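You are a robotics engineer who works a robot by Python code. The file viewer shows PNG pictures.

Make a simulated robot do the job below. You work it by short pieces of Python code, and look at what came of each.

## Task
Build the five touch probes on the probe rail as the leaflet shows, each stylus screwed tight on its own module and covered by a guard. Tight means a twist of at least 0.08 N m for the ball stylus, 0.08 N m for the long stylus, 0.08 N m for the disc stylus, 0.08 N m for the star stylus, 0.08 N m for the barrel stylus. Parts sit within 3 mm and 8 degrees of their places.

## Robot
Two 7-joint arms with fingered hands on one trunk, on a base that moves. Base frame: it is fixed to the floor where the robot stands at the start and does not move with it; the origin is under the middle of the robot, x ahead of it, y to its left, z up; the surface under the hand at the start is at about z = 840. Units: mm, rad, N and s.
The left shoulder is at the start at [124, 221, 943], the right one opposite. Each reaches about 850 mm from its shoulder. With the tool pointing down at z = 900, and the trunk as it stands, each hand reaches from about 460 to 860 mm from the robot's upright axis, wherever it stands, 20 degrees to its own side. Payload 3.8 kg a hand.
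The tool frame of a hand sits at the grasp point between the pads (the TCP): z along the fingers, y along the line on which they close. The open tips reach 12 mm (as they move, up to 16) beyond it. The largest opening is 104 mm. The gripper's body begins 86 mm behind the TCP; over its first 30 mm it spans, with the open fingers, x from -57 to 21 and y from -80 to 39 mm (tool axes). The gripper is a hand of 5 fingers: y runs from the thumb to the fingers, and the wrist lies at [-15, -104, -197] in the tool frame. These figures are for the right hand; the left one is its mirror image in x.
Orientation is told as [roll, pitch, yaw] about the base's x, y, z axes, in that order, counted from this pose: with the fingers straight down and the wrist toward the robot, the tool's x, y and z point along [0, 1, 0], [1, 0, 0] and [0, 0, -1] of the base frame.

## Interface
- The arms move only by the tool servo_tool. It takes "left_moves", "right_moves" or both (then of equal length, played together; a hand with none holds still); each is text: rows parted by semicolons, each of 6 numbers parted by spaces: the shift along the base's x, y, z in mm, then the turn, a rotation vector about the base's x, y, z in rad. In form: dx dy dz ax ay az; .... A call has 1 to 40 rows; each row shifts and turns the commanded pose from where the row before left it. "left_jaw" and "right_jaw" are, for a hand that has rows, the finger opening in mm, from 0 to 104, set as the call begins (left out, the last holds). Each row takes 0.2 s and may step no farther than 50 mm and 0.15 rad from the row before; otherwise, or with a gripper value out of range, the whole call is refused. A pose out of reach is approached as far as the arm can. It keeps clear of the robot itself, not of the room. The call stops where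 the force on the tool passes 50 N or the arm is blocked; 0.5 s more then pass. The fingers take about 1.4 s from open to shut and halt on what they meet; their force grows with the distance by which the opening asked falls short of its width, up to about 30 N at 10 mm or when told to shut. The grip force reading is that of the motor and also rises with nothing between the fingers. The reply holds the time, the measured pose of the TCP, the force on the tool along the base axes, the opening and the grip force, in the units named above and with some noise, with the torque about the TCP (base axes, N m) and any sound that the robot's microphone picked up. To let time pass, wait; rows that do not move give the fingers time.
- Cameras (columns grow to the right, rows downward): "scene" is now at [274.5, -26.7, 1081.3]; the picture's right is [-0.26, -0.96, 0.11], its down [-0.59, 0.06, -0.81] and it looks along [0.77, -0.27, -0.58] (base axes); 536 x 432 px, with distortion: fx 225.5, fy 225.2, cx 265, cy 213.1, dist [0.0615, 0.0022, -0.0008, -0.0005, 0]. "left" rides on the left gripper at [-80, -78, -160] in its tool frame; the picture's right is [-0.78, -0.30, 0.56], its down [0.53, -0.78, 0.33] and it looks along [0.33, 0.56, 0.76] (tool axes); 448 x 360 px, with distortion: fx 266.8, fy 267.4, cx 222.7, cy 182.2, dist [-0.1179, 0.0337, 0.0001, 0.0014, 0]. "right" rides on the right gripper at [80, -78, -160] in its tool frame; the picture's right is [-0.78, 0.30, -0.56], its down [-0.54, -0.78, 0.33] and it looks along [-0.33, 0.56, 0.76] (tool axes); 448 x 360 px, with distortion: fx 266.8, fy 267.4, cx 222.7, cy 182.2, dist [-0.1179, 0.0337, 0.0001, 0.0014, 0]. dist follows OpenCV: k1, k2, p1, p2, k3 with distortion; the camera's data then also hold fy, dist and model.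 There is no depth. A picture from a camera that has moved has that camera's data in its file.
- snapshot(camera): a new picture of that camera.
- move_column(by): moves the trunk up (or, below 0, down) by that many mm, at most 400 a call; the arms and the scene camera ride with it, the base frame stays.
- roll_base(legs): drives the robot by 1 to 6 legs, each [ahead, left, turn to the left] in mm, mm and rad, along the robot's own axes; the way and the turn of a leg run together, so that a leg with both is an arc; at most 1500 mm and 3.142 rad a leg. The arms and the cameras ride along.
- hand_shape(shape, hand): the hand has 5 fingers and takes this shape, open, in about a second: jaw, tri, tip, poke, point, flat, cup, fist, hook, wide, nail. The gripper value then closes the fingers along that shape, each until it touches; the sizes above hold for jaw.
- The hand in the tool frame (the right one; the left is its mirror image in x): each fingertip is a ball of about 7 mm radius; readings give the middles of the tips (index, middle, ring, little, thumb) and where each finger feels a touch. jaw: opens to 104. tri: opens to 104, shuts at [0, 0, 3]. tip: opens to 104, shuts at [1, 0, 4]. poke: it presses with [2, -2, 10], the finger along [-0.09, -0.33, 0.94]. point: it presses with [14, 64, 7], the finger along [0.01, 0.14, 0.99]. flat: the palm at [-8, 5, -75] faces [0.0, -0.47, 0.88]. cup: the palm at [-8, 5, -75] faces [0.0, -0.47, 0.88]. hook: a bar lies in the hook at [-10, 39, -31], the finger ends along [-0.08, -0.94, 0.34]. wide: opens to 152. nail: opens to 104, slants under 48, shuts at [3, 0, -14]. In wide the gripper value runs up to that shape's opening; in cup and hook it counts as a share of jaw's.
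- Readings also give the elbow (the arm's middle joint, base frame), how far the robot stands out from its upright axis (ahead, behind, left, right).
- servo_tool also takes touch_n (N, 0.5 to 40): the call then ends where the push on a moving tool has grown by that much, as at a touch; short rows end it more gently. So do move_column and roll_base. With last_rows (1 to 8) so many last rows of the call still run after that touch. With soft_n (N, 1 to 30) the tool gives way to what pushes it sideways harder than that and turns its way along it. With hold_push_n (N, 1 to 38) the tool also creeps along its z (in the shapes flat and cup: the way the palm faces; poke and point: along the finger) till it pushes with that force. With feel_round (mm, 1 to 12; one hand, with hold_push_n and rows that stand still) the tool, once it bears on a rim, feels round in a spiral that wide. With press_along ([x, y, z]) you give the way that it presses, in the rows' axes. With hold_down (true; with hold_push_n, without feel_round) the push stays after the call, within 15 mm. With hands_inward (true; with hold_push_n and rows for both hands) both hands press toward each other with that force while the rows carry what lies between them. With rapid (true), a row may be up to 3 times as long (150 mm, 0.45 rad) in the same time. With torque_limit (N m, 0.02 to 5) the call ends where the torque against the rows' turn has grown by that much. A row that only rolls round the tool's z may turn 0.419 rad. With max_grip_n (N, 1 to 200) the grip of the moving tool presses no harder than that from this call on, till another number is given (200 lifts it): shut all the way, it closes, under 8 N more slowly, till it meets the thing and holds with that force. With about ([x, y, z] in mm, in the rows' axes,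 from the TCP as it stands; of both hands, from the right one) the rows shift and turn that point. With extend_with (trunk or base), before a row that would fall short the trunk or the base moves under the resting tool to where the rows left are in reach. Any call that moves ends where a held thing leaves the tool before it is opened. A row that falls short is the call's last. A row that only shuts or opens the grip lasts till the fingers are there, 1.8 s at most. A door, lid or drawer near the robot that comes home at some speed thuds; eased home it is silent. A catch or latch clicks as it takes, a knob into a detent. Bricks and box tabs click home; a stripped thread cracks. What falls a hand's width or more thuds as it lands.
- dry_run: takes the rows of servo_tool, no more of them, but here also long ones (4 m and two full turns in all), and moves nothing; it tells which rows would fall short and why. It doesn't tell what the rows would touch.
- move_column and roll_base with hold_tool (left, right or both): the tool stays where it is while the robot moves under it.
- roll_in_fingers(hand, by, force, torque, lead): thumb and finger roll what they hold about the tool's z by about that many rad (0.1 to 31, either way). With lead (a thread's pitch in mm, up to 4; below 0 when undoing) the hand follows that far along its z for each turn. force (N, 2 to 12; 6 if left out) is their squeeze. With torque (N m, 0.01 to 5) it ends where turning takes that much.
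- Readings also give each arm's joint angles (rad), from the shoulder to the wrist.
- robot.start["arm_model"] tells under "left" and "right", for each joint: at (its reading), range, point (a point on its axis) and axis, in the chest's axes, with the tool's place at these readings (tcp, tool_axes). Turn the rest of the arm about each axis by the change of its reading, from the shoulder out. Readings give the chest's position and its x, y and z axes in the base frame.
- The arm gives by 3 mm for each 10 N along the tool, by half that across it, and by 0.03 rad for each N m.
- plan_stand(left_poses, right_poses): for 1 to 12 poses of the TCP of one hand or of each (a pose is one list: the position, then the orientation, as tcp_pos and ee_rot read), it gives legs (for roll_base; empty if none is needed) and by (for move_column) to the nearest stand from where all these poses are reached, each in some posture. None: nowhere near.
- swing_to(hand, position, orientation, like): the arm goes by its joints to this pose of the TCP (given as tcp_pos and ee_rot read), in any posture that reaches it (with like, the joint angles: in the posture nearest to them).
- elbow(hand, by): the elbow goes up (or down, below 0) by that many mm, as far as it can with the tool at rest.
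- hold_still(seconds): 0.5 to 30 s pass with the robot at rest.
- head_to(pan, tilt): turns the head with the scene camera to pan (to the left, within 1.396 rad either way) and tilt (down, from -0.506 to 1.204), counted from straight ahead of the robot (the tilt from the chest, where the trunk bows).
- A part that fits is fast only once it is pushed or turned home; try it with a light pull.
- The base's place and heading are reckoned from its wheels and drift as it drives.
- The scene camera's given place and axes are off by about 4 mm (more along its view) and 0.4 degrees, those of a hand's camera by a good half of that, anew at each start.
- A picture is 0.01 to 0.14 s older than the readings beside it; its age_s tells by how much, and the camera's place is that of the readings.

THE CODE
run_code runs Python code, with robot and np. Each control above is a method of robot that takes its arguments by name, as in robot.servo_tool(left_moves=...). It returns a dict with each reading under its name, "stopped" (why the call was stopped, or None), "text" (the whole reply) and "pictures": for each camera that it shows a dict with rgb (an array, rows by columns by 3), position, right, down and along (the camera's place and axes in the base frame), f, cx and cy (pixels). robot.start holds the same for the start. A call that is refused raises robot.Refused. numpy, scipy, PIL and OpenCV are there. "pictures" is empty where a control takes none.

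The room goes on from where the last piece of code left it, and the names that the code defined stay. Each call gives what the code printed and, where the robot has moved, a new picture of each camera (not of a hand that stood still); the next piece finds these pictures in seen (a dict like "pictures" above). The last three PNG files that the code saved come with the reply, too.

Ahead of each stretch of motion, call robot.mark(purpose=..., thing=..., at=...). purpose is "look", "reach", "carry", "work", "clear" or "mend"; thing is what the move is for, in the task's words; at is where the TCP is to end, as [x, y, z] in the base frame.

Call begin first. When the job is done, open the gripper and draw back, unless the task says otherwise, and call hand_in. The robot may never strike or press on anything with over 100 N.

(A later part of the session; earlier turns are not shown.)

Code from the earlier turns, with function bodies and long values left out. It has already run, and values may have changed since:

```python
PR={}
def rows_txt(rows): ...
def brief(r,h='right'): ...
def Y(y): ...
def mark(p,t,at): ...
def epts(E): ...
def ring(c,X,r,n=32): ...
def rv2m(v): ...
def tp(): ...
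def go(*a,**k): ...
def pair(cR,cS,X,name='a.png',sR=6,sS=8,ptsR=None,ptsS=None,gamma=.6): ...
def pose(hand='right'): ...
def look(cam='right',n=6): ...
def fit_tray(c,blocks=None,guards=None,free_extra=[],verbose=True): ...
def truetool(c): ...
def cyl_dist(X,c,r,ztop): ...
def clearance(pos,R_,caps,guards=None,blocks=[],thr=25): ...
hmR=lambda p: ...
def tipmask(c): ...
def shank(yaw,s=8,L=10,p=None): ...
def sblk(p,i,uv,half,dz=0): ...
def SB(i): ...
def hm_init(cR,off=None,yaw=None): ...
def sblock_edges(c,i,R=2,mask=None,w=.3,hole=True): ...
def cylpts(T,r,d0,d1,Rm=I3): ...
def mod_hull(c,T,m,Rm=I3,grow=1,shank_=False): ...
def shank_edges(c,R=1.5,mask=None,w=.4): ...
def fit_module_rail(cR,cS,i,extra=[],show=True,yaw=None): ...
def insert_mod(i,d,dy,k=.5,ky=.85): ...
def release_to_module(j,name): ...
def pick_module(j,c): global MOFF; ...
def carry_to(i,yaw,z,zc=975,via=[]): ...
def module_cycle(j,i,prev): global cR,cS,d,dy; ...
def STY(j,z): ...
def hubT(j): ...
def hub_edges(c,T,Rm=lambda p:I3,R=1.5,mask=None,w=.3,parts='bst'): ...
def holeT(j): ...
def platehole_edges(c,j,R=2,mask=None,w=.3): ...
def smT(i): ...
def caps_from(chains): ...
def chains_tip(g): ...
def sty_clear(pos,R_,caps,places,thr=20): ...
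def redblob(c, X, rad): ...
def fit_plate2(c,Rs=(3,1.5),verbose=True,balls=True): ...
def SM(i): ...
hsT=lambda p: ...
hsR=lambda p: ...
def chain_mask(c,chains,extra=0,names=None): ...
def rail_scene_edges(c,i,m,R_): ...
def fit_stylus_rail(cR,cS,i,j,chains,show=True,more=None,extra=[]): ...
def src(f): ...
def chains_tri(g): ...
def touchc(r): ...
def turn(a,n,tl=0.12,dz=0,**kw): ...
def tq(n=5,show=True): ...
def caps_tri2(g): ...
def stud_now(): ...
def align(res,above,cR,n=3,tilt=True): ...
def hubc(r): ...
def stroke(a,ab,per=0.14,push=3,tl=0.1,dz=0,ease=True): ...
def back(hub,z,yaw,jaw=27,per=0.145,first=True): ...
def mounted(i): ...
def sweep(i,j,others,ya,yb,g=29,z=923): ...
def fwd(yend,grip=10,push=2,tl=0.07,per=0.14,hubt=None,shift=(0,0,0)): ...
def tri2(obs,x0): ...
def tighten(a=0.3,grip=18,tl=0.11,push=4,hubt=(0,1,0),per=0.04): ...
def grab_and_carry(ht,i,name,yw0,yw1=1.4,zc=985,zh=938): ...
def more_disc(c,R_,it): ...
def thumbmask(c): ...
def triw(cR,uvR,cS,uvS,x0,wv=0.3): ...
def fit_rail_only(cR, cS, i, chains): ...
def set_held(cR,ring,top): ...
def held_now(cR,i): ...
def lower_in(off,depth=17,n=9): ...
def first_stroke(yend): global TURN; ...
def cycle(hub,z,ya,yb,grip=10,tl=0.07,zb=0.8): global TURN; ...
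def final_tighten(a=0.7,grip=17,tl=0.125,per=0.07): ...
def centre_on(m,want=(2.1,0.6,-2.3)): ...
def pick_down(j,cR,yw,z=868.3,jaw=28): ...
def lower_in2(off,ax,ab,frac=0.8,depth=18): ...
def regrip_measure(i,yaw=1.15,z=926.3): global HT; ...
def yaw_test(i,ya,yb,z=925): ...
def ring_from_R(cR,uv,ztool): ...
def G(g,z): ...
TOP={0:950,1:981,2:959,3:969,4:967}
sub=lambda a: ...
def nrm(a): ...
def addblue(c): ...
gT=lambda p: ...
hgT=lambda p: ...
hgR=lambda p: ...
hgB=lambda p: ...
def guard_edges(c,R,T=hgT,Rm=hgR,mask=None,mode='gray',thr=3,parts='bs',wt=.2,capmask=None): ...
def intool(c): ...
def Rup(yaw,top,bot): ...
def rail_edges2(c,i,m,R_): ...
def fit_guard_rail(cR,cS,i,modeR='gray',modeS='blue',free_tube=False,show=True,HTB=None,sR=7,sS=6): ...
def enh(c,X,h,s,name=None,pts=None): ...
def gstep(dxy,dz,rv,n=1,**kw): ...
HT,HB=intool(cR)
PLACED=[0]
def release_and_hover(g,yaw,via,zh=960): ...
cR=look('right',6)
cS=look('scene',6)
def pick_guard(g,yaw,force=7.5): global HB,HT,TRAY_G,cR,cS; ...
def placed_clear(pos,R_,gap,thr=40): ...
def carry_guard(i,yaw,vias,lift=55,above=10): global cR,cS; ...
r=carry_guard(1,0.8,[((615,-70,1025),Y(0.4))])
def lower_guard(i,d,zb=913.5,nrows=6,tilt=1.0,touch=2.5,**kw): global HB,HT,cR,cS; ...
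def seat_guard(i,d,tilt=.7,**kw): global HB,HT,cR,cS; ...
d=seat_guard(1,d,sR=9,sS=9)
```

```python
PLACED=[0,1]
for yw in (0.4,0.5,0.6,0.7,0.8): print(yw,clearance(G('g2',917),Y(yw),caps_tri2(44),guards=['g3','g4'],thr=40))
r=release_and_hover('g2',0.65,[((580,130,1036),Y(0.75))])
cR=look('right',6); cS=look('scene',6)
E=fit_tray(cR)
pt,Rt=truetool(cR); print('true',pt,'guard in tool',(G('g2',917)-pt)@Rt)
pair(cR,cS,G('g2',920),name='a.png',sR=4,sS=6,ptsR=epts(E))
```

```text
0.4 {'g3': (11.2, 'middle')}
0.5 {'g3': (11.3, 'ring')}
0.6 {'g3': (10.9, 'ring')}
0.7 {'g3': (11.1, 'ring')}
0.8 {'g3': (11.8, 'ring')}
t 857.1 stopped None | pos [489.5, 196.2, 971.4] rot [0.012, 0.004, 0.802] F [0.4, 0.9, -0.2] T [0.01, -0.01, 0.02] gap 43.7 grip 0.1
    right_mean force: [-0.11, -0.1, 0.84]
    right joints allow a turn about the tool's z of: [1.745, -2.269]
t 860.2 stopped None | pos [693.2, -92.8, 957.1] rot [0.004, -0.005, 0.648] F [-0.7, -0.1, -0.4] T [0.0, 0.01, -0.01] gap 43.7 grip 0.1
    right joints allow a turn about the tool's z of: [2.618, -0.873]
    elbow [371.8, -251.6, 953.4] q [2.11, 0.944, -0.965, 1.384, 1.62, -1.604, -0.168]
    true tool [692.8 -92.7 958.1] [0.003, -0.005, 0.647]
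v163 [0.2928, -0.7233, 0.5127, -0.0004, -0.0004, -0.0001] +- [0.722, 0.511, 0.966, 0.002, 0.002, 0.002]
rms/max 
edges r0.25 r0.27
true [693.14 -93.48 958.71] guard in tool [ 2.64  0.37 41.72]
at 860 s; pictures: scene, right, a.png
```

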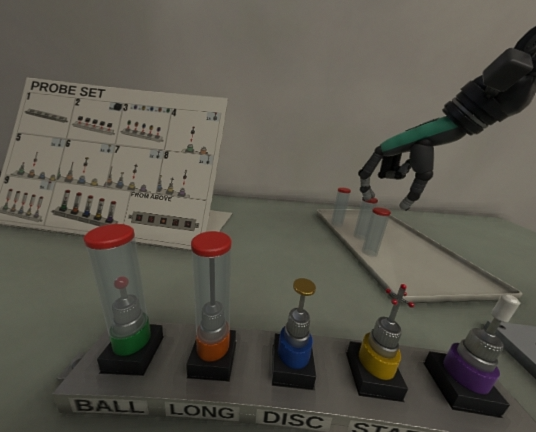

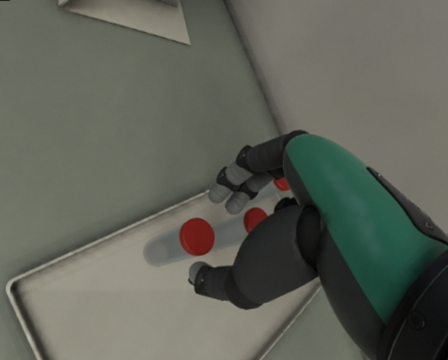

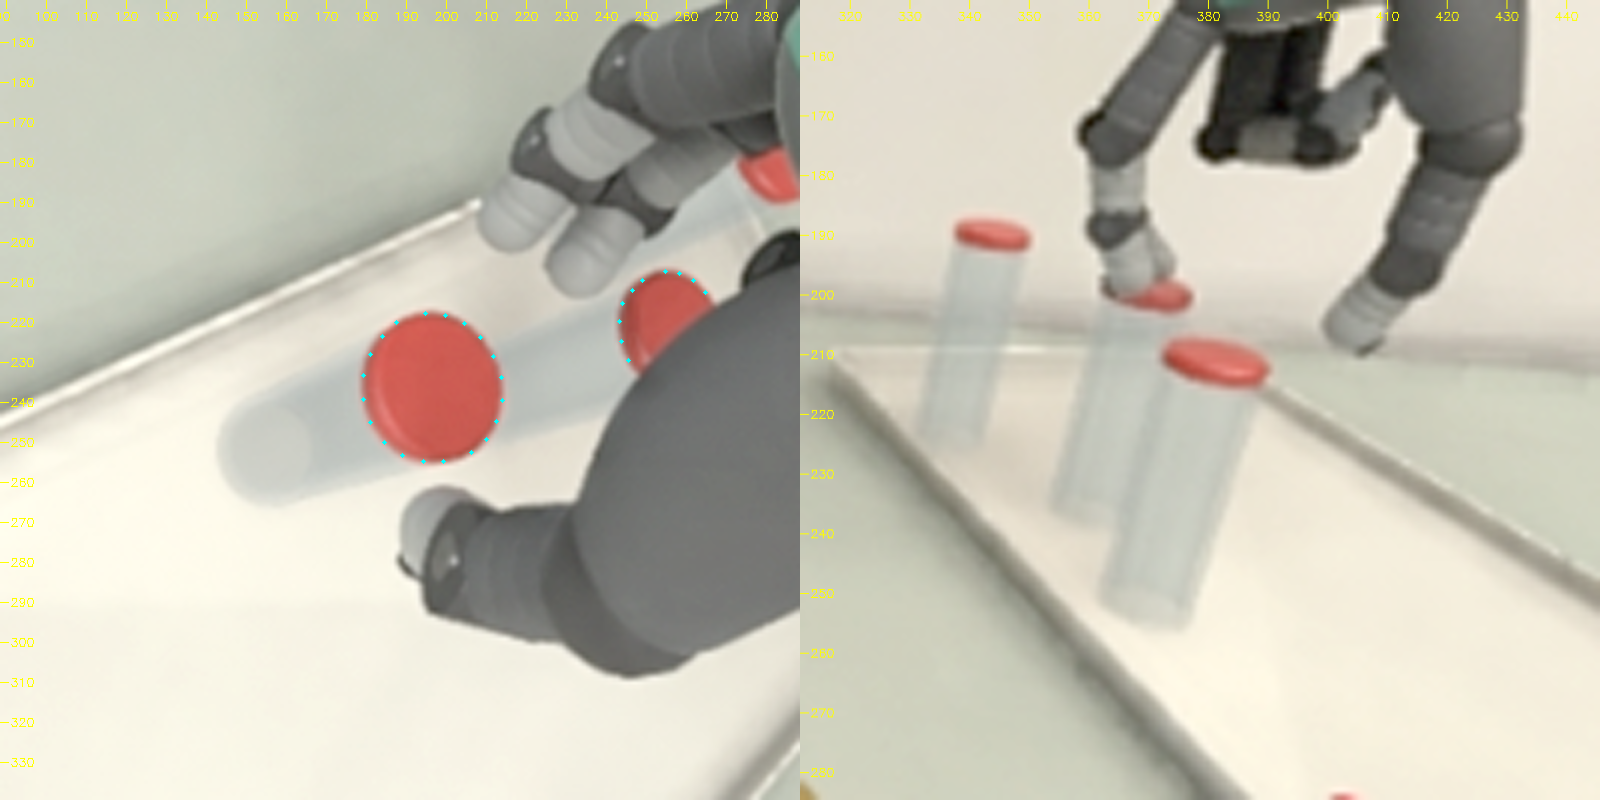

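```python
pick_guard('g2',0.65)
```

```text
t 861.5 stopped None | pos [690.7, -90.1, 917.6] rot [-0.004, 0.001, 0.646] F [0.2, -0.7, 0.3] T [-0.02, -0.01, 0.02] gap 43.7 grip 0.1
    right joints allow a turn about the tool's z of: [2.618, -1.047]
    elbow [359.3, -260.5, 934.9] q [2.011, 1.007, -0.963, 1.494, 1.613, -1.527, -0.148]
    true tool [690.3 -90.1 917.9] [-0.004, 0.002, 0.646]
v164 [0.8206, -0.2297, 0.6003, -0.0001, -0.0005, -0.0] +- [0.798, 0.526, 1.007, 0.002, 0.002, 0.002]
rms/max 
edges r0.29
true [691.24 -90.4  918.51] guard in tool [-0.84  0.23  1.52]
t 863.6 stopped None | pos [690.2, -91.6, 917.4] rot [-0.004, 0.001, 0.646] F [0.4, 0.0, -0.4] T [-0.02, 0.01, -0.05] gap 21.8 grip 5.8
    right_mean force: [-0.04, 0.37, 0.35]
    right_touch: [[6.3, 12.7, 4.4], [-8.8, 12.7, 4.0], -, -, [-0.7, -13.4, 2.4]]
    right joints allow a turn about the tool's z of: [2.618, -1.047]
[[7.7, 18.1, 3.8], [-9.0, 18.8, 3.5], [-24.9, -7.5, -63.3], [-35.4, -7.1, -68.1], [0.3, -18.7, 3.2]] (array([-1.39,  0.78,  3.3 ]), np.float64(19.557156669048155))
v165 [0.3522, 0.3812, 0.2498, 0.0003, -0.0002, 0.0002] +- [0.901, 0.877, 0.911, 0.002, 0.002, 0.002]
v166 [-0.106, -0.1577, -0.0826, -0.0001, 0.0003, -0.0007] +- [0.673, 0.669, 0.653, 0.002, 0.002, 0.002]
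hg [690.7218, -91.4274, 935.5808, -0.0054, -0.0052] +- [1.261, 0.94, 1.094, 0.007, 0.009]
rms/max 
edges r0.34 r0.23 r0.35 r0.55 s0.62 s0.30 s0.54 s0.59
top in tool [ -0.45   0.58 -17.86] bottom in tool [-0.77  0.79 70.8 ]
at 864 s; pictures: scene, right, a.png
```

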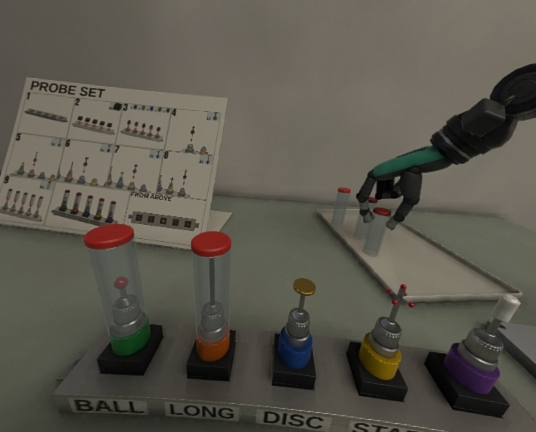

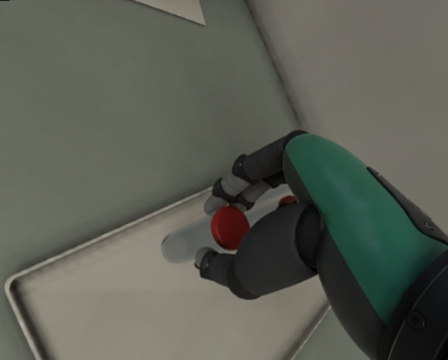

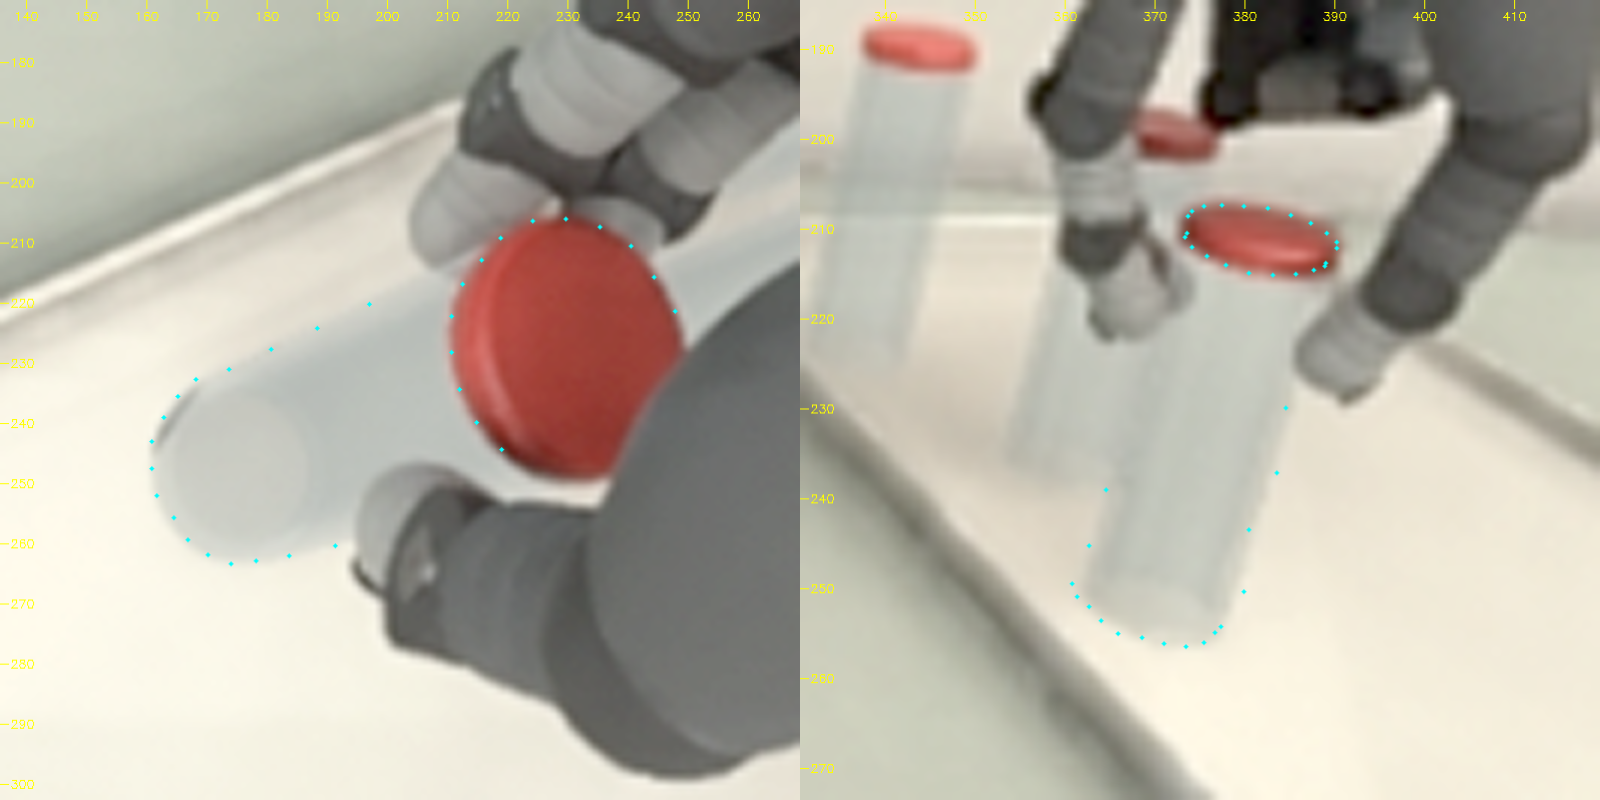

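```python
for yw in (0.6,0.7,0.8): print(yw,placed_clear(np.r_[SM(2)[:2],971],Y(yw),44))
r=carry_guard(2,0.75,[((620,10,1022),Y(0.7))],above=7)
if r: d=fit_guard_rail(cR,cS,2,sR=6,sS=6)
```

```text
0.6 {1: (19.9, 'index'), 3: (37.3, 'thumb')}
0.7 {1: (17.1, 'index'), 3: (34.0, 'thumb')}
0.8 {1: (14.8, 'index'), 3: (30.8, 'thumb')}
t 866.3 stopped None | pos [475.8, 122.8, 1037.8] rot [0.005, 0.001, 0.755] F [-0.3, -0.5, -0.3] T [0.01, 0.05, 0.0] gap 21.1 grip 7.7
    right_touch: [[6.6, 13.7, 2.9], [-7.8, 13.0, 3.9], -, -, [-1.7, -14.6, 2.8]]
    right joints allow a turn about the tool's z of: [1.222, -1.92]
    elbow [395.2, -206.7, 1019.7] q [2.395, 0.731, -0.895, 1.953, 1.85, -1.747, 0.641]
    true tool [ 475.1  123.4 1039. ] [0.004, 0.002, 0.755]
[[8.9, 16.8, 3.8], [-9.1, 17.7, 3.9], [-25.9, -4.4, -66.2], [-37.3, -5.0, -69.9], [0.3, -18.7, 3.2]] (array([-0.94,  0.39,  3.3 ]), np.float64(19.133187427295393))
v167 [0.974, -0.0321, -1.2562, -0.0003, -0.0013, -0.0] +- [0.7, 0.591, 0.944, 0.002, 0.002, 0.002]
hg [477.3321, 123.266, 1055.9975, 0.009, 0.0126] +- [0.696, 0.448, 0.427, 0.006, 0.008]
sm2 [-0.1956, -0.3324, 1.2439] +- [0.282, 0.241, 0.365]
rms/max 
edges r0.20 r0.57 s0.75 s0.32 s0.21 s0.51 s0.89 s0.28 s0.19 s0.36 s0.70 s0.48 s0.27 s0.56 s0.69 s0.17 s0.35 s0.73 s0.57 s0.14 s0.48 s0.76 r0.65 r0.18 r0.20 r0.35 s0.36 s1.55 s0.78 s0.74
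bottom [476.21 124.07 967.35] module [477.02 122.29 910.12] to go [  0.81  -1.77 -57.22] tilt [0.009, 0.013] in tool (array([ -0.72,   0.65, -18.11]), array([ 0.34,  0.54, 70.54])) vision-pose [ 1.18 -0.08 -1.11]
at 866 s; pictures: scene, right, a.png
```

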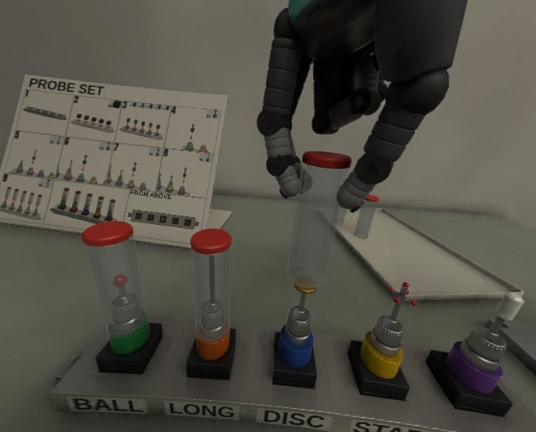

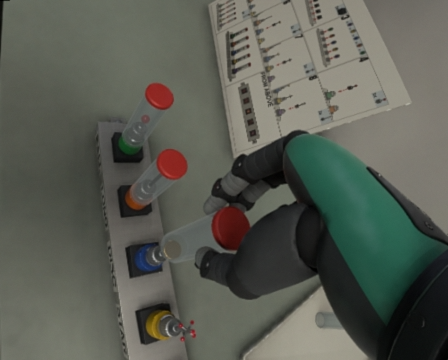

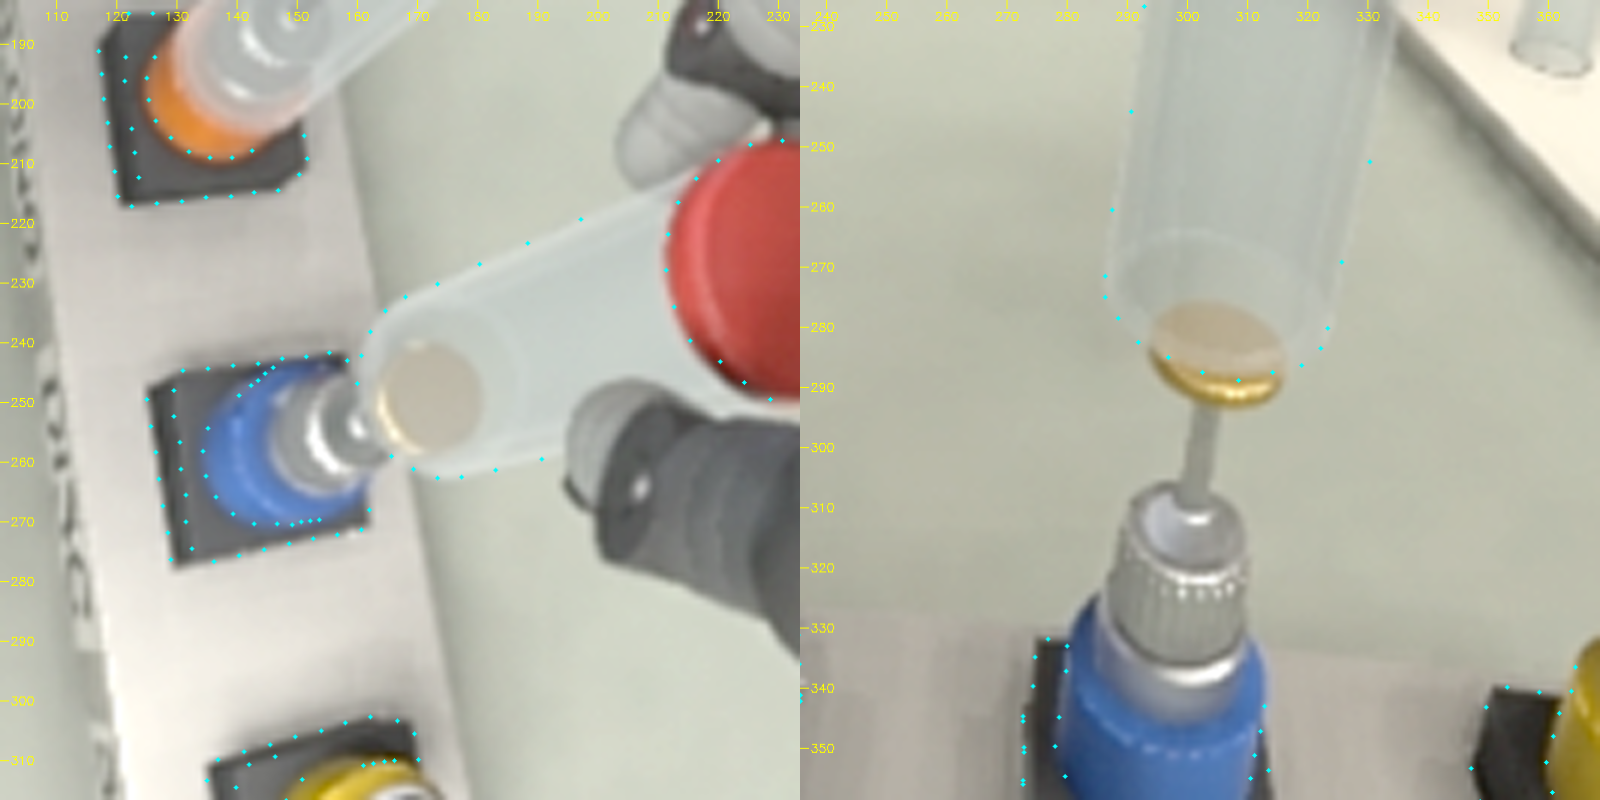

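```python
Xd=SM(2)+[0,0,45.06]
pair(cR,cS,Xd,sR=14,sS=14,ptsR=[ring(cR,Xd,8.45),ring(cR,hgB(PR),11.4)],ptsS=[ring(cS,Xd,8.45),ring(cS,hgB(PR),11.4)])
```

```text
at 866 s; pictures: a.png
```

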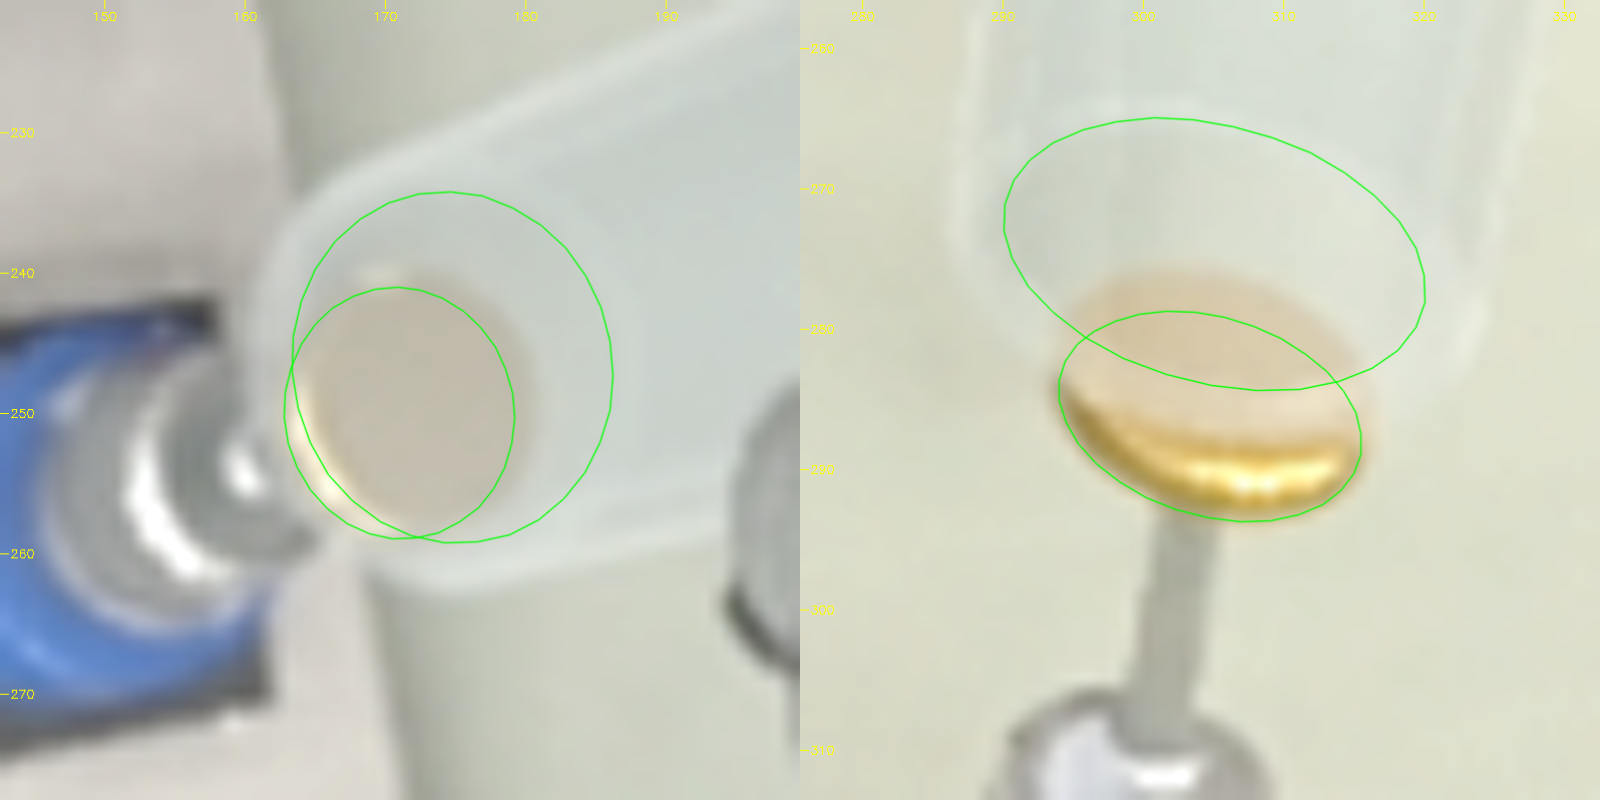

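```python
d=lower_guard(2,d,913,7,tilt=.6,touch=2,sR=9,sS=9)
```

```text
t 868.8 stopped None | pos [475.0, 121.6, 984.1] rot [-0.004, -0.003, 0.757] F [-0.2, -0.9, 0.1] T [0.0, 0.01, 0.03] gap 21.1 grip 7.5
    right_touch: [[5.5, 13.1, 4.1], [-7.7, 13.7, 3.2], -, -, [-1.3, -13.9, 3.3]]
    right joints allow a turn about the tool's z of: [1.396, -2.269]
    true tool [474.6 121.5 985.2] [-0.002, -0.002, 0.756]
[[8.9, 16.8, 3.8], [-9.1, 17.7, 3.9], [-25.9, -4.4, -66.2], [-37.3, -5.0, -69.9], [0.3, -18.7, 3.2]] (array([-0.94,  0.39,  3.3 ]), np.float64(19.133187427295393))
v169 [1.7209, 0.0332, -1.1628, 0.0001, -0.0013, -0.0001] +- [0.622, 0.526, 0.747, 0.002, 0.002, 0.002]
hg [476.9518, 121.1837, 1002.9129, 0.0134, 0.0031] +- [0.653, 0.349, 0.55, 0.005, 0.007]
sm2 [-0.1821, -0.2519, 1.2244] +- [0.276, 0.229, 0.364]
rms/max 
edges r0.29 r0.54 s0.85 s0.25 s0.23 s0.29 s0.77 s0.22 s0.15 s0.40 s0.71 s0.70 s0.30 s0.54 s0.68 s0.13 s0.36 s0.73 s0.54 s0.17 s0.59 s0.37 r0.61 r0.11 r0.18 r0.38 s0.67 s0.63 s0.63 s0.56
bottom [476.68 122.37 914.26] module [477.04 122.38 910.1 ] to go [ 0.36  0.   -4.16] tilt [0.013, 0.003] in tool (array([ -0.58,   0.11, -18.73]), array([ 0.76,  0.43, 69.92])) vision-pose [ 1.93  0.03 -1.02]
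at 869 s; pictures: scene, right, a.png
```

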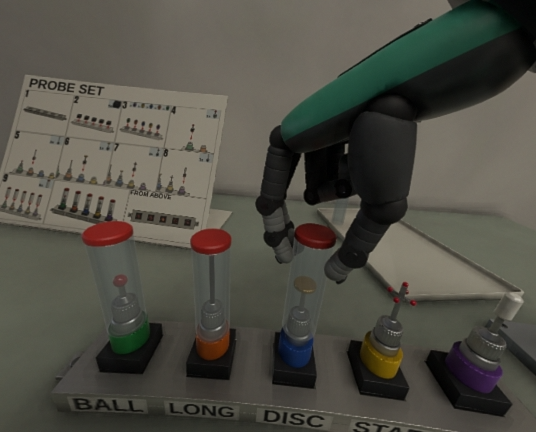

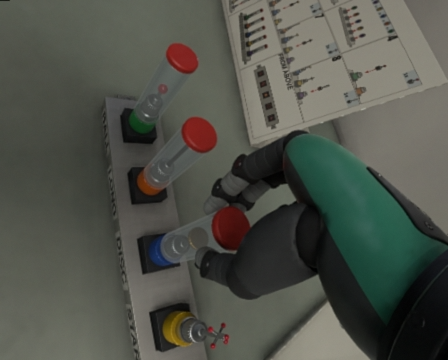

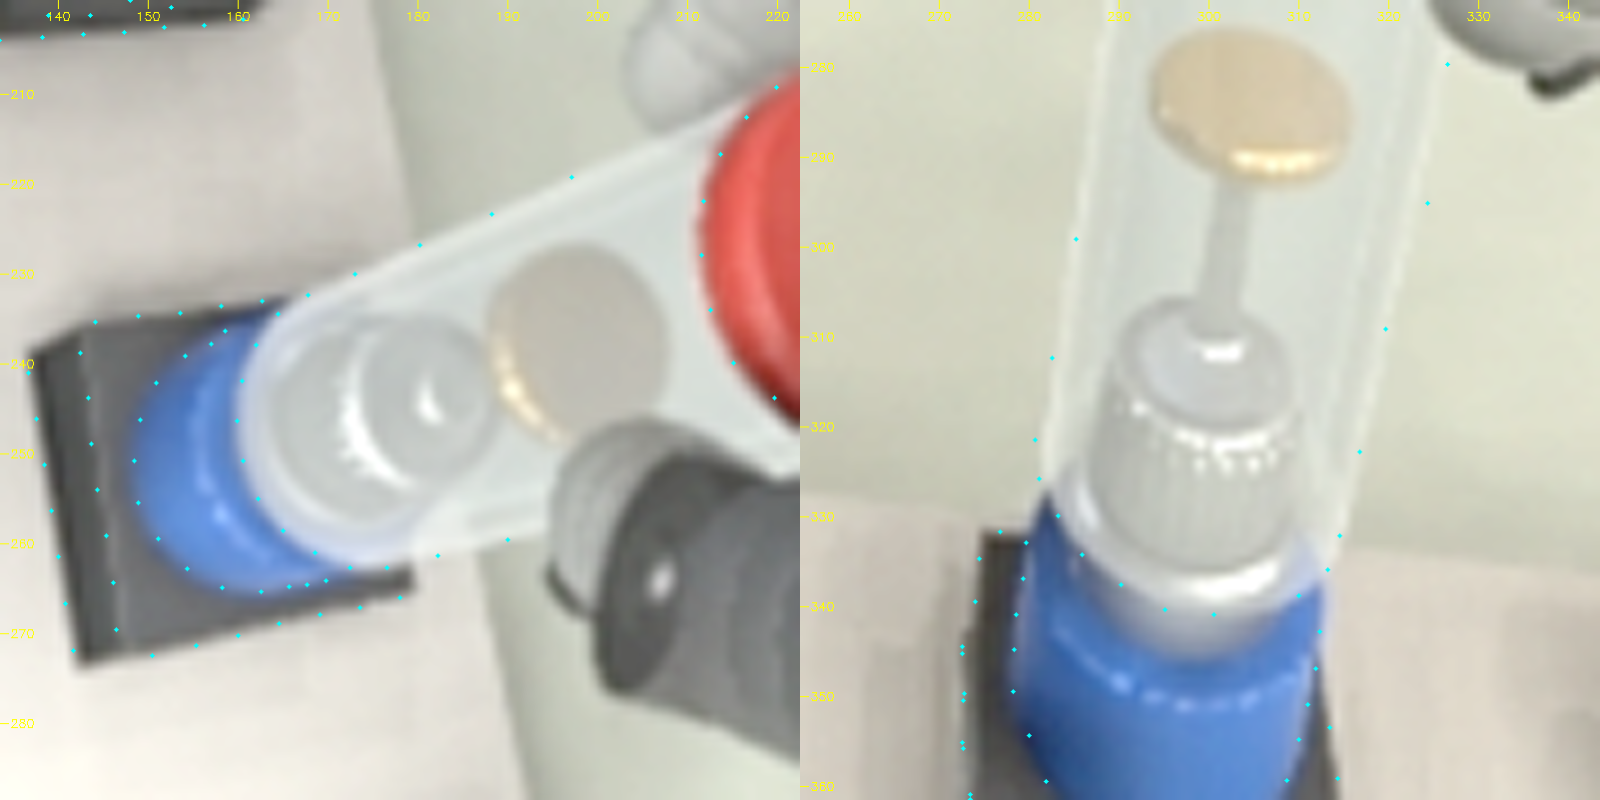

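```python
d=seat_guard(2,d,sR=9,sS=9)
for yw in (-0.2,0,0.1,0.2,0.3,0.4,0.6,0.9,1.2): print(yw,clearance(G('g3',917),Y(yw),caps_tri2(44),guards=['g4'],thr=40))
```

```text
t 871.1 stopped stopped in row 8 (right hand): the force on the tool changed by as much as was asked; the commanded pose now lies on the row's line, as far along as the tool got | pos [476.7, 123.0, 973.3] rot [-0.007, 0.006, 0.755] F [0.1, -0.2, 2.1] T [0.0, 0.0, 0.02] gap 21.2 grip 7.8
    right_touch: [[6.0, 12.8, 3.9], [-8.5, 12.9, 4.2], -, -, [-1.1, -14.0, 4.0]]
    right joints allow a turn about the tool's z of: [1.396, -2.269]
    stopped in row 8 (right hand): the force on the tool changed by as much as was asked; the commanded pose now lies on the row's line, as far along as the tool got
    true tool [476.3 123.  973.3] [-0.008, 0.006, 0.755]
v171 [0.6337, -0.4622, -0.7432, -0.0, -0.0005, 0.0002] +- [0.57, 0.521, 0.713, 0.002, 0.002, 0.002]
hg [477.7208, 122.3994, 991.3092, -0.0024, 0.0057] +- [0.662, 0.347, 0.596, 0.005, 0.006]
sm2 [-0.1174, -0.2556, 1.1835] +- [0.275, 0.254, 0.363]
rms/max 
edges r0.27 r0.55 s0.88 s0.29 s0.13 s0.45 s0.92 s0.27 s0.23 s0.54 s0.63 s0.69 s0.19 s0.42 s0.70 s0.15 s0.28 s0.79 s0.51 s0.17 s0.35 s0.40 r0.51 r0.28 r0.26 r0.32 s0.81 s0.36 s0.71 s1.19
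bottom [477.21 122.18 902.65] module [477.1  122.37 910.06] to go [-0.11  0.19  7.41] tilt [-0.002, 0.006] in tool (array([ -0.7 ,   0.29, -18.72]), array([ 0.25,  0.24, 69.94])) vision-pose [ 0.72 -0.44 -0.68]
-0.2 {'g4': (11.0, 'index')}
0 {'g4': (8.1, 'index')}
0.1 {'g4': (7.8, 'index')}
0.2 {'g4': (8.3, 'index')}
0.3 {'g4': (9.6, 'index')}
0.4 {'g4': (8.9, 'middle')}
0.6 {'g4': (7.2, 'middle')}
0.9 {'g4': (10.5, 'middle')}
1.2 {'g4': (13.2, 'ring')}
at 871 s; pictures: scene, right, a.png
```

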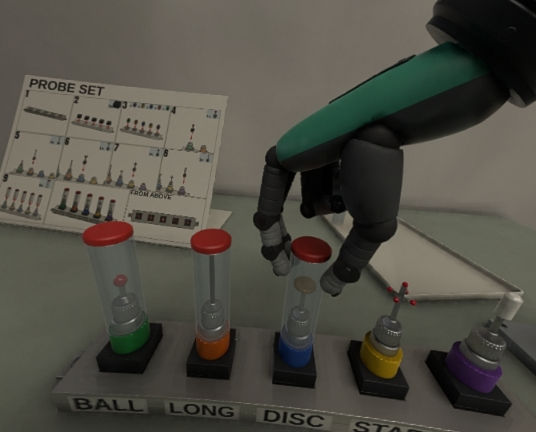

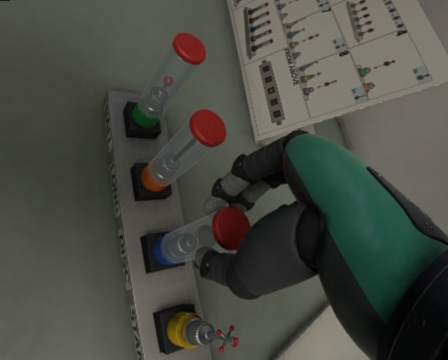

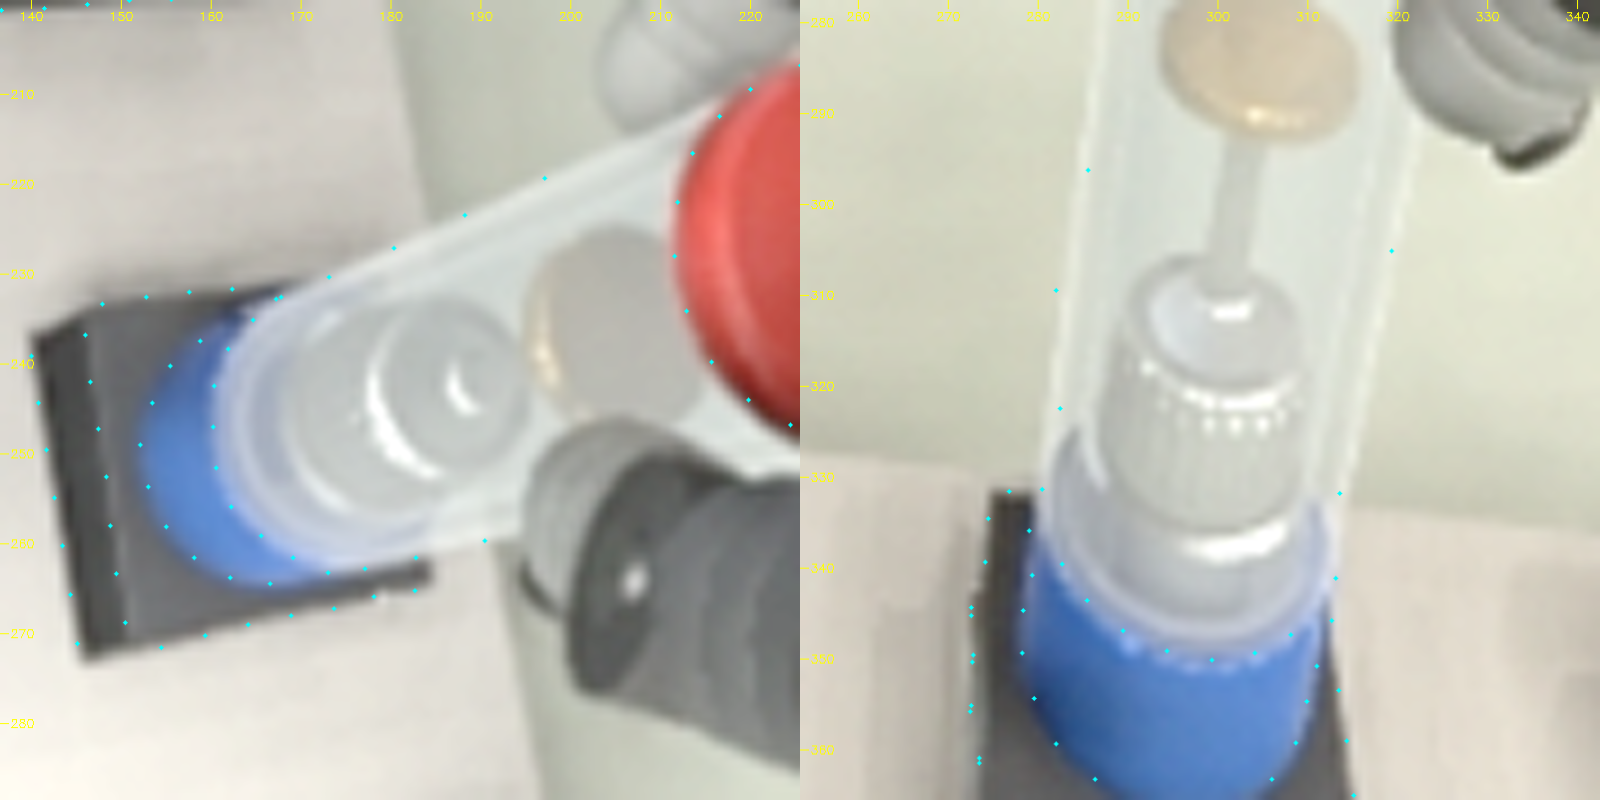

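```python
PLACED=[0,1,2]
r=release_and_hover('g3',0.3,[((575,70,1036),Y(0.65))])
cR=look('right',6); cS=look('scene',6)
E=fit_tray(cR)
pt,Rt=truetool(cR); print('true',pt,'guard in tool',(G('g3',917)-pt)@Rt,'g4 in tool',(G('g4',917)-pt)@Rt)
pair(cR,cS,G('g3',920),name='a.png',sR=4,sS=8,ptsR=epts(E))
```

```text
t 872.8 stopped None | pos [476.0, 121.7, 971.5] rot [-0.007, 0.006, 0.755] F [0.0, 0.2, 0.5] T [0.0, -0.02, 0.0] gap 43.6 grip 0.0
    right_mean force: [0.16, -0.06, 0.55]
    right joints allow a turn about the tool's z of: [1.396, -2.269]
t 875.9 stopped None | pos [752.9, -108.6, 959.7] rot [-0.001, -0.001, 0.299] F [-0.2, 0.4, 0.3] T [0.0, 0.02, 0.01] gap 43.6 grip 0.1
    right joints allow a turn about the tool's z of: [1.92, -0.873]
    elbow [397.2, -219.4, 966.4] q [2.183, 0.815, -1.052, 1.201, 1.388, -1.552, 0.056]
    true tool [ 752.8 -108.3  959.9] [-0.002, -0.001, 0.3]
v173 [0.2363, 0.3649, -0.1319, 0.0001, 0.0001, 0.0002] +- [0.678, 0.539, 0.914, 0.002, 0.002, 0.002]
rms/max 
edges r0.28 r0.32
true [ 753.04 -107.85  959.79] guard in tool [ 0.19  2.87 42.79] g4 in tool [ 6.41 71.49 42.84]
at 876 s; pictures: scene, right, a.png
```

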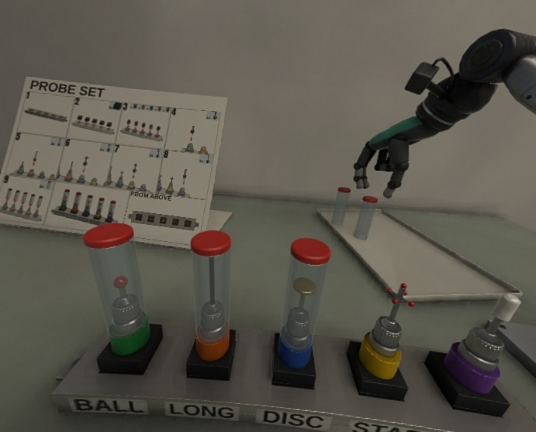

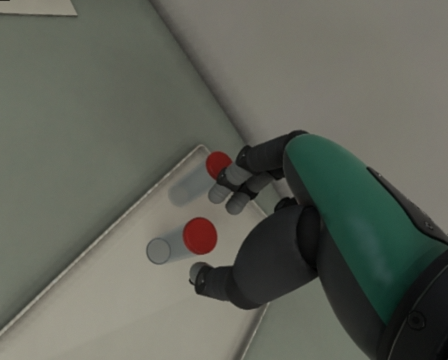

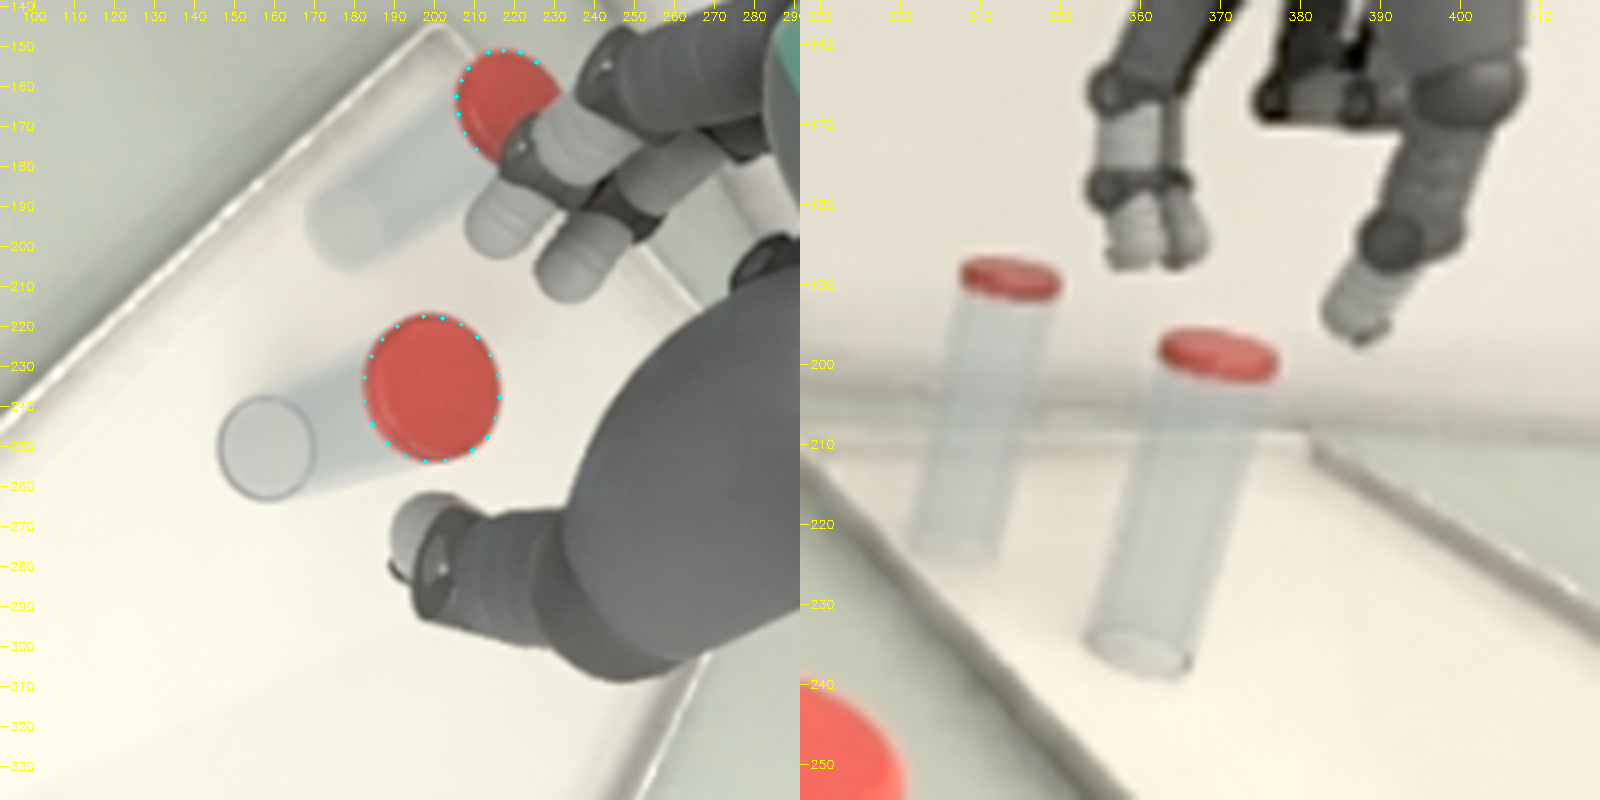

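```python
pick_guard('g3',0.3)
```

```text
t 877.4 stopped None | pos [756.5, -107.3, 917.9] rot [-0.003, -0.002, 0.304] F [-0.1, 0.2, -0.3] T [0.0, 0.02, 0.0] gap 43.6 grip 0.0
    right joints allow a turn about the tool's z of: [2.094, -0.873]
    elbow [387.7, -238.6, 947.5] q [2.1, 0.873, -1.08, 1.29, 1.396, -1.464, 0.084]
    true tool [ 756.6 -106.6  918.3] [-0.002, -0.002, 0.302]
v174 [0.0857, -0.256, -0.3217, -0.0001, 0.0002, -0.0] +- [0.675, 0.507, 0.832, 0.002, 0.002, 0.002]
rms/max 
edges r0.20 r0.33
true [ 756.66 -106.86  918.  ] guard in tool [ 0.22 -0.84  1.  ]
t 879.4 stopped None | pos [754.6, -106.4, 915.3] rot [-0.003, -0.002, 0.304] F [-0.1, 0.6, 0.7] T [0.02, -0.01, 0.01] gap 22.7 grip 7.4
    right_mean force: [-0.01, -0.14, 0.03]
    right_touch: [[6.6, 12.9, 4.4], [-5.4, 14.3, 4.8], -, -, [-0.9, -12.4, 2.6]]
    right joints allow a turn about the tool's z of: [2.094, -0.873]
[[9.3, 17.9, 3.6], [-7.8, 19.7, 4.4], [-25.1, -7.5, -62.8], [-35.7, -7.9, -67.1], [-0.6, -18.7, 2.7]] (array([-1.12,  1.08,  3.3 ]), np.float64(19.785070859128222))
v175 [0.1222, 0.0269, 0.2144, 0.0001, -0.0001, 0.0] +- [0.901, 0.856, 0.929, 0.002, 0.002, 0.002]
v176 [-0.0193, -0.0147, -0.0891, 0.0001, 0.0003, -0.0001] +- [0.678, 0.663, 0.658, 0.002, 0.002, 0.002]
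hg [755.0416, -106.8717, 935.773, 0.0123, 0.0041] +- [1.33, 0.997, 1.174, 0.007, 0.009]
rms/max 
edges r0.25 r0.24 r0.43 r0.37 s0.46 s0.23 s0.82 s0.96
top in tool [ -0.13   0.41 -20.1 ] bottom in tool [ 1.23  0.25 68.55]
at 879 s; pictures: scene, right, a.png
```

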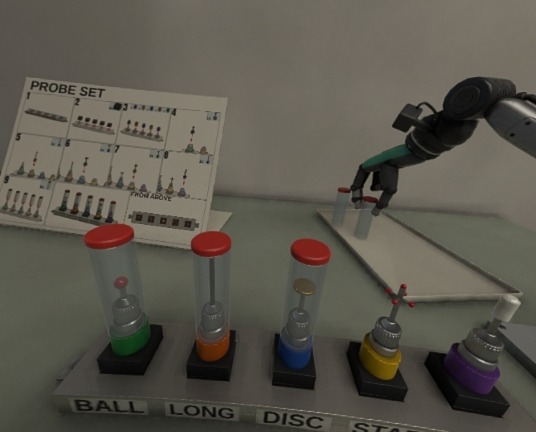

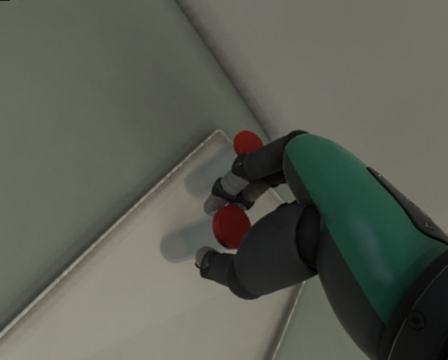

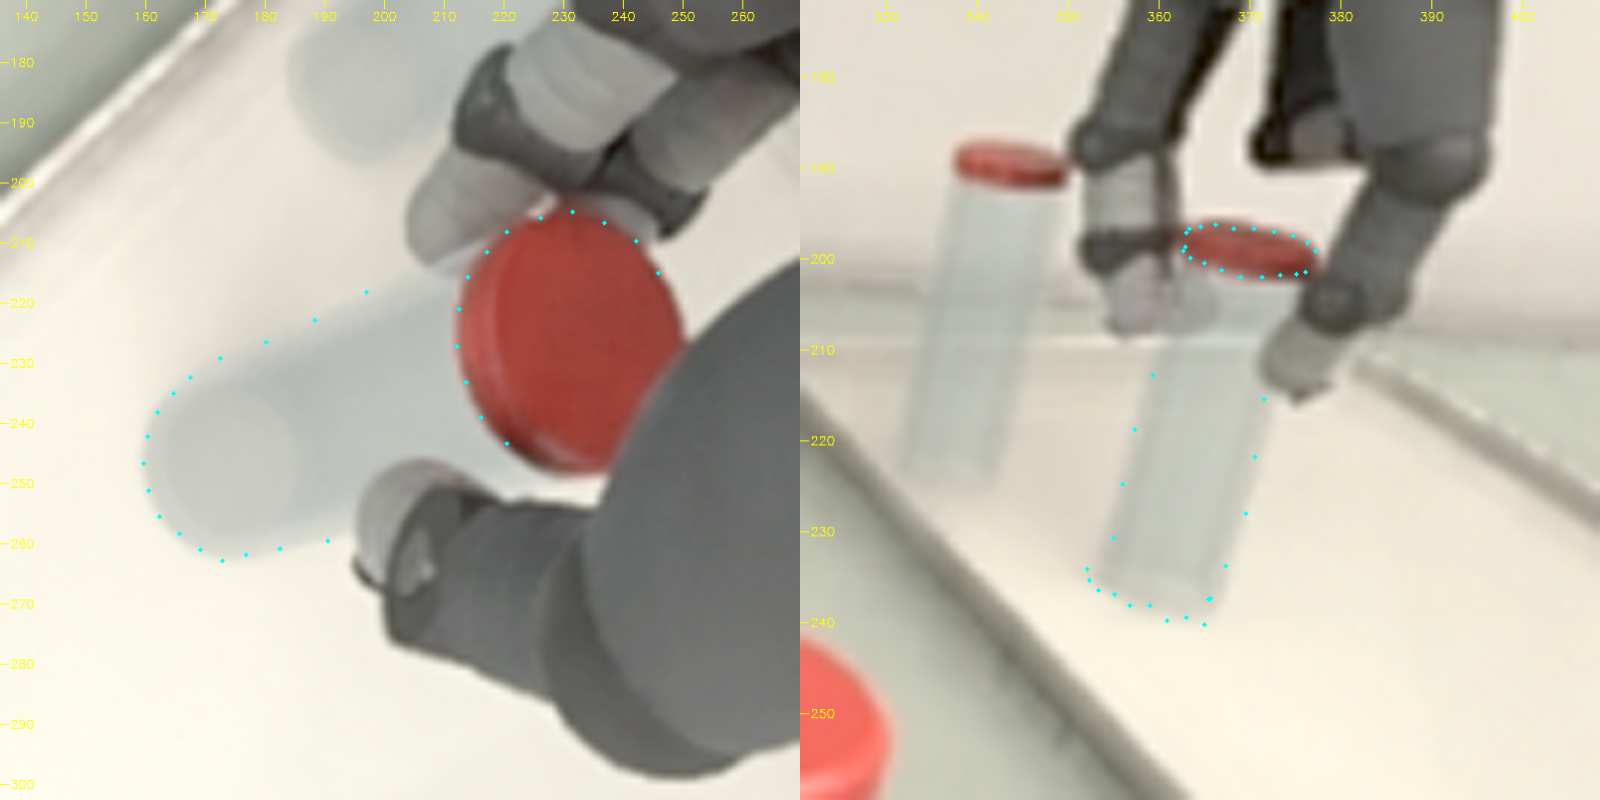

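```python
for yw in (0.6,0.7): print(yw,placed_clear(np.r_[SM(3)[:2],971],Y(yw),44))
r=carry_guard(3,0.7,[((650,-45,1020),Y(0.5))],lift=50,above=5)
if r: d=fit_guard_rail(cR,cS,3,sR=7,sS=6)
```

```text
0.6 {2: (20.2, 'index'), 4: (37.1, 'thumb')}
0.7 {2: (17.5, 'index'), 4: (34.0, 'thumb')}
t 882.1 stopped None | pos [461.6, 48.9, 1044.9] rot [-0.013, -0.002, 0.696] F [-0.7, 0.3, -0.9] T [0.0, 0.0, 0.04] gap 21.6 grip 7.5
    right_touch: [[6.6, 12.9, 3.4], [-5.9, 14.6, 4.0], -, -, [-1.0, -14.5, 3.1]]
    right joints allow a turn about the tool's z of: [1.047, -1.745]
    elbow [356.8, -250.0, 1001.7] q [2.356, 0.929, -0.798, 2.009, 1.916, -1.824, 0.571]
    true tool [ 462.3   49.2 1045.7] [-0.014, -0.002, 0.695]
[[9.3, 17.3, 3.3], [-8.9, 18.3, 4.4], [-25.2, -4.8, -64.6], [-36.6, -5.5, -70.8], [-0.6, -18.7, 2.7]] (array([-0.74,  0.7 ,  3.3 ]), np.float64(19.400136776322903))
v177 [1.3851, 0.4708, -0.8113, 0.0003, -0.0015, -0.0002] +- [0.71, 0.612, 0.852, 0.002, 0.002, 0.002]
hg [464.6675, 50.5725, 1064.3919, -0.0128, 0.0076] +- [0.604, 0.474, 0.431, 0.006, 0.007]
sm3 [-0.294, -0.0639, 1.1458] +- [0.262, 0.253, 0.354]
rms/max 
edges r0.27 r0.53 r0.71 r0.30 r0.51 r0.71 s0.77 s0.24 s0.15 s0.41 s0.82 s0.47 s0.44 s0.57 s0.52 s0.21 s0.23 s0.72 s0.54 s0.27 s0.50 s0.31 r0.53 r0.27 r0.19 r0.39 s0.42 s1.18 s0.80 s0.50
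bottom [464.    49.43 975.74] module [463.99  49.47 910.03] to go [ -0.     0.04 -65.71] tilt [-0.013, 0.008] in tool (array([ -0.07,   1.24, -19.35]), array([ 0.82, -0.28, 69.3 ])) vision-pose [ 1.63  0.49 -0.64]
at 882 s; pictures: scene, right, a.png
```

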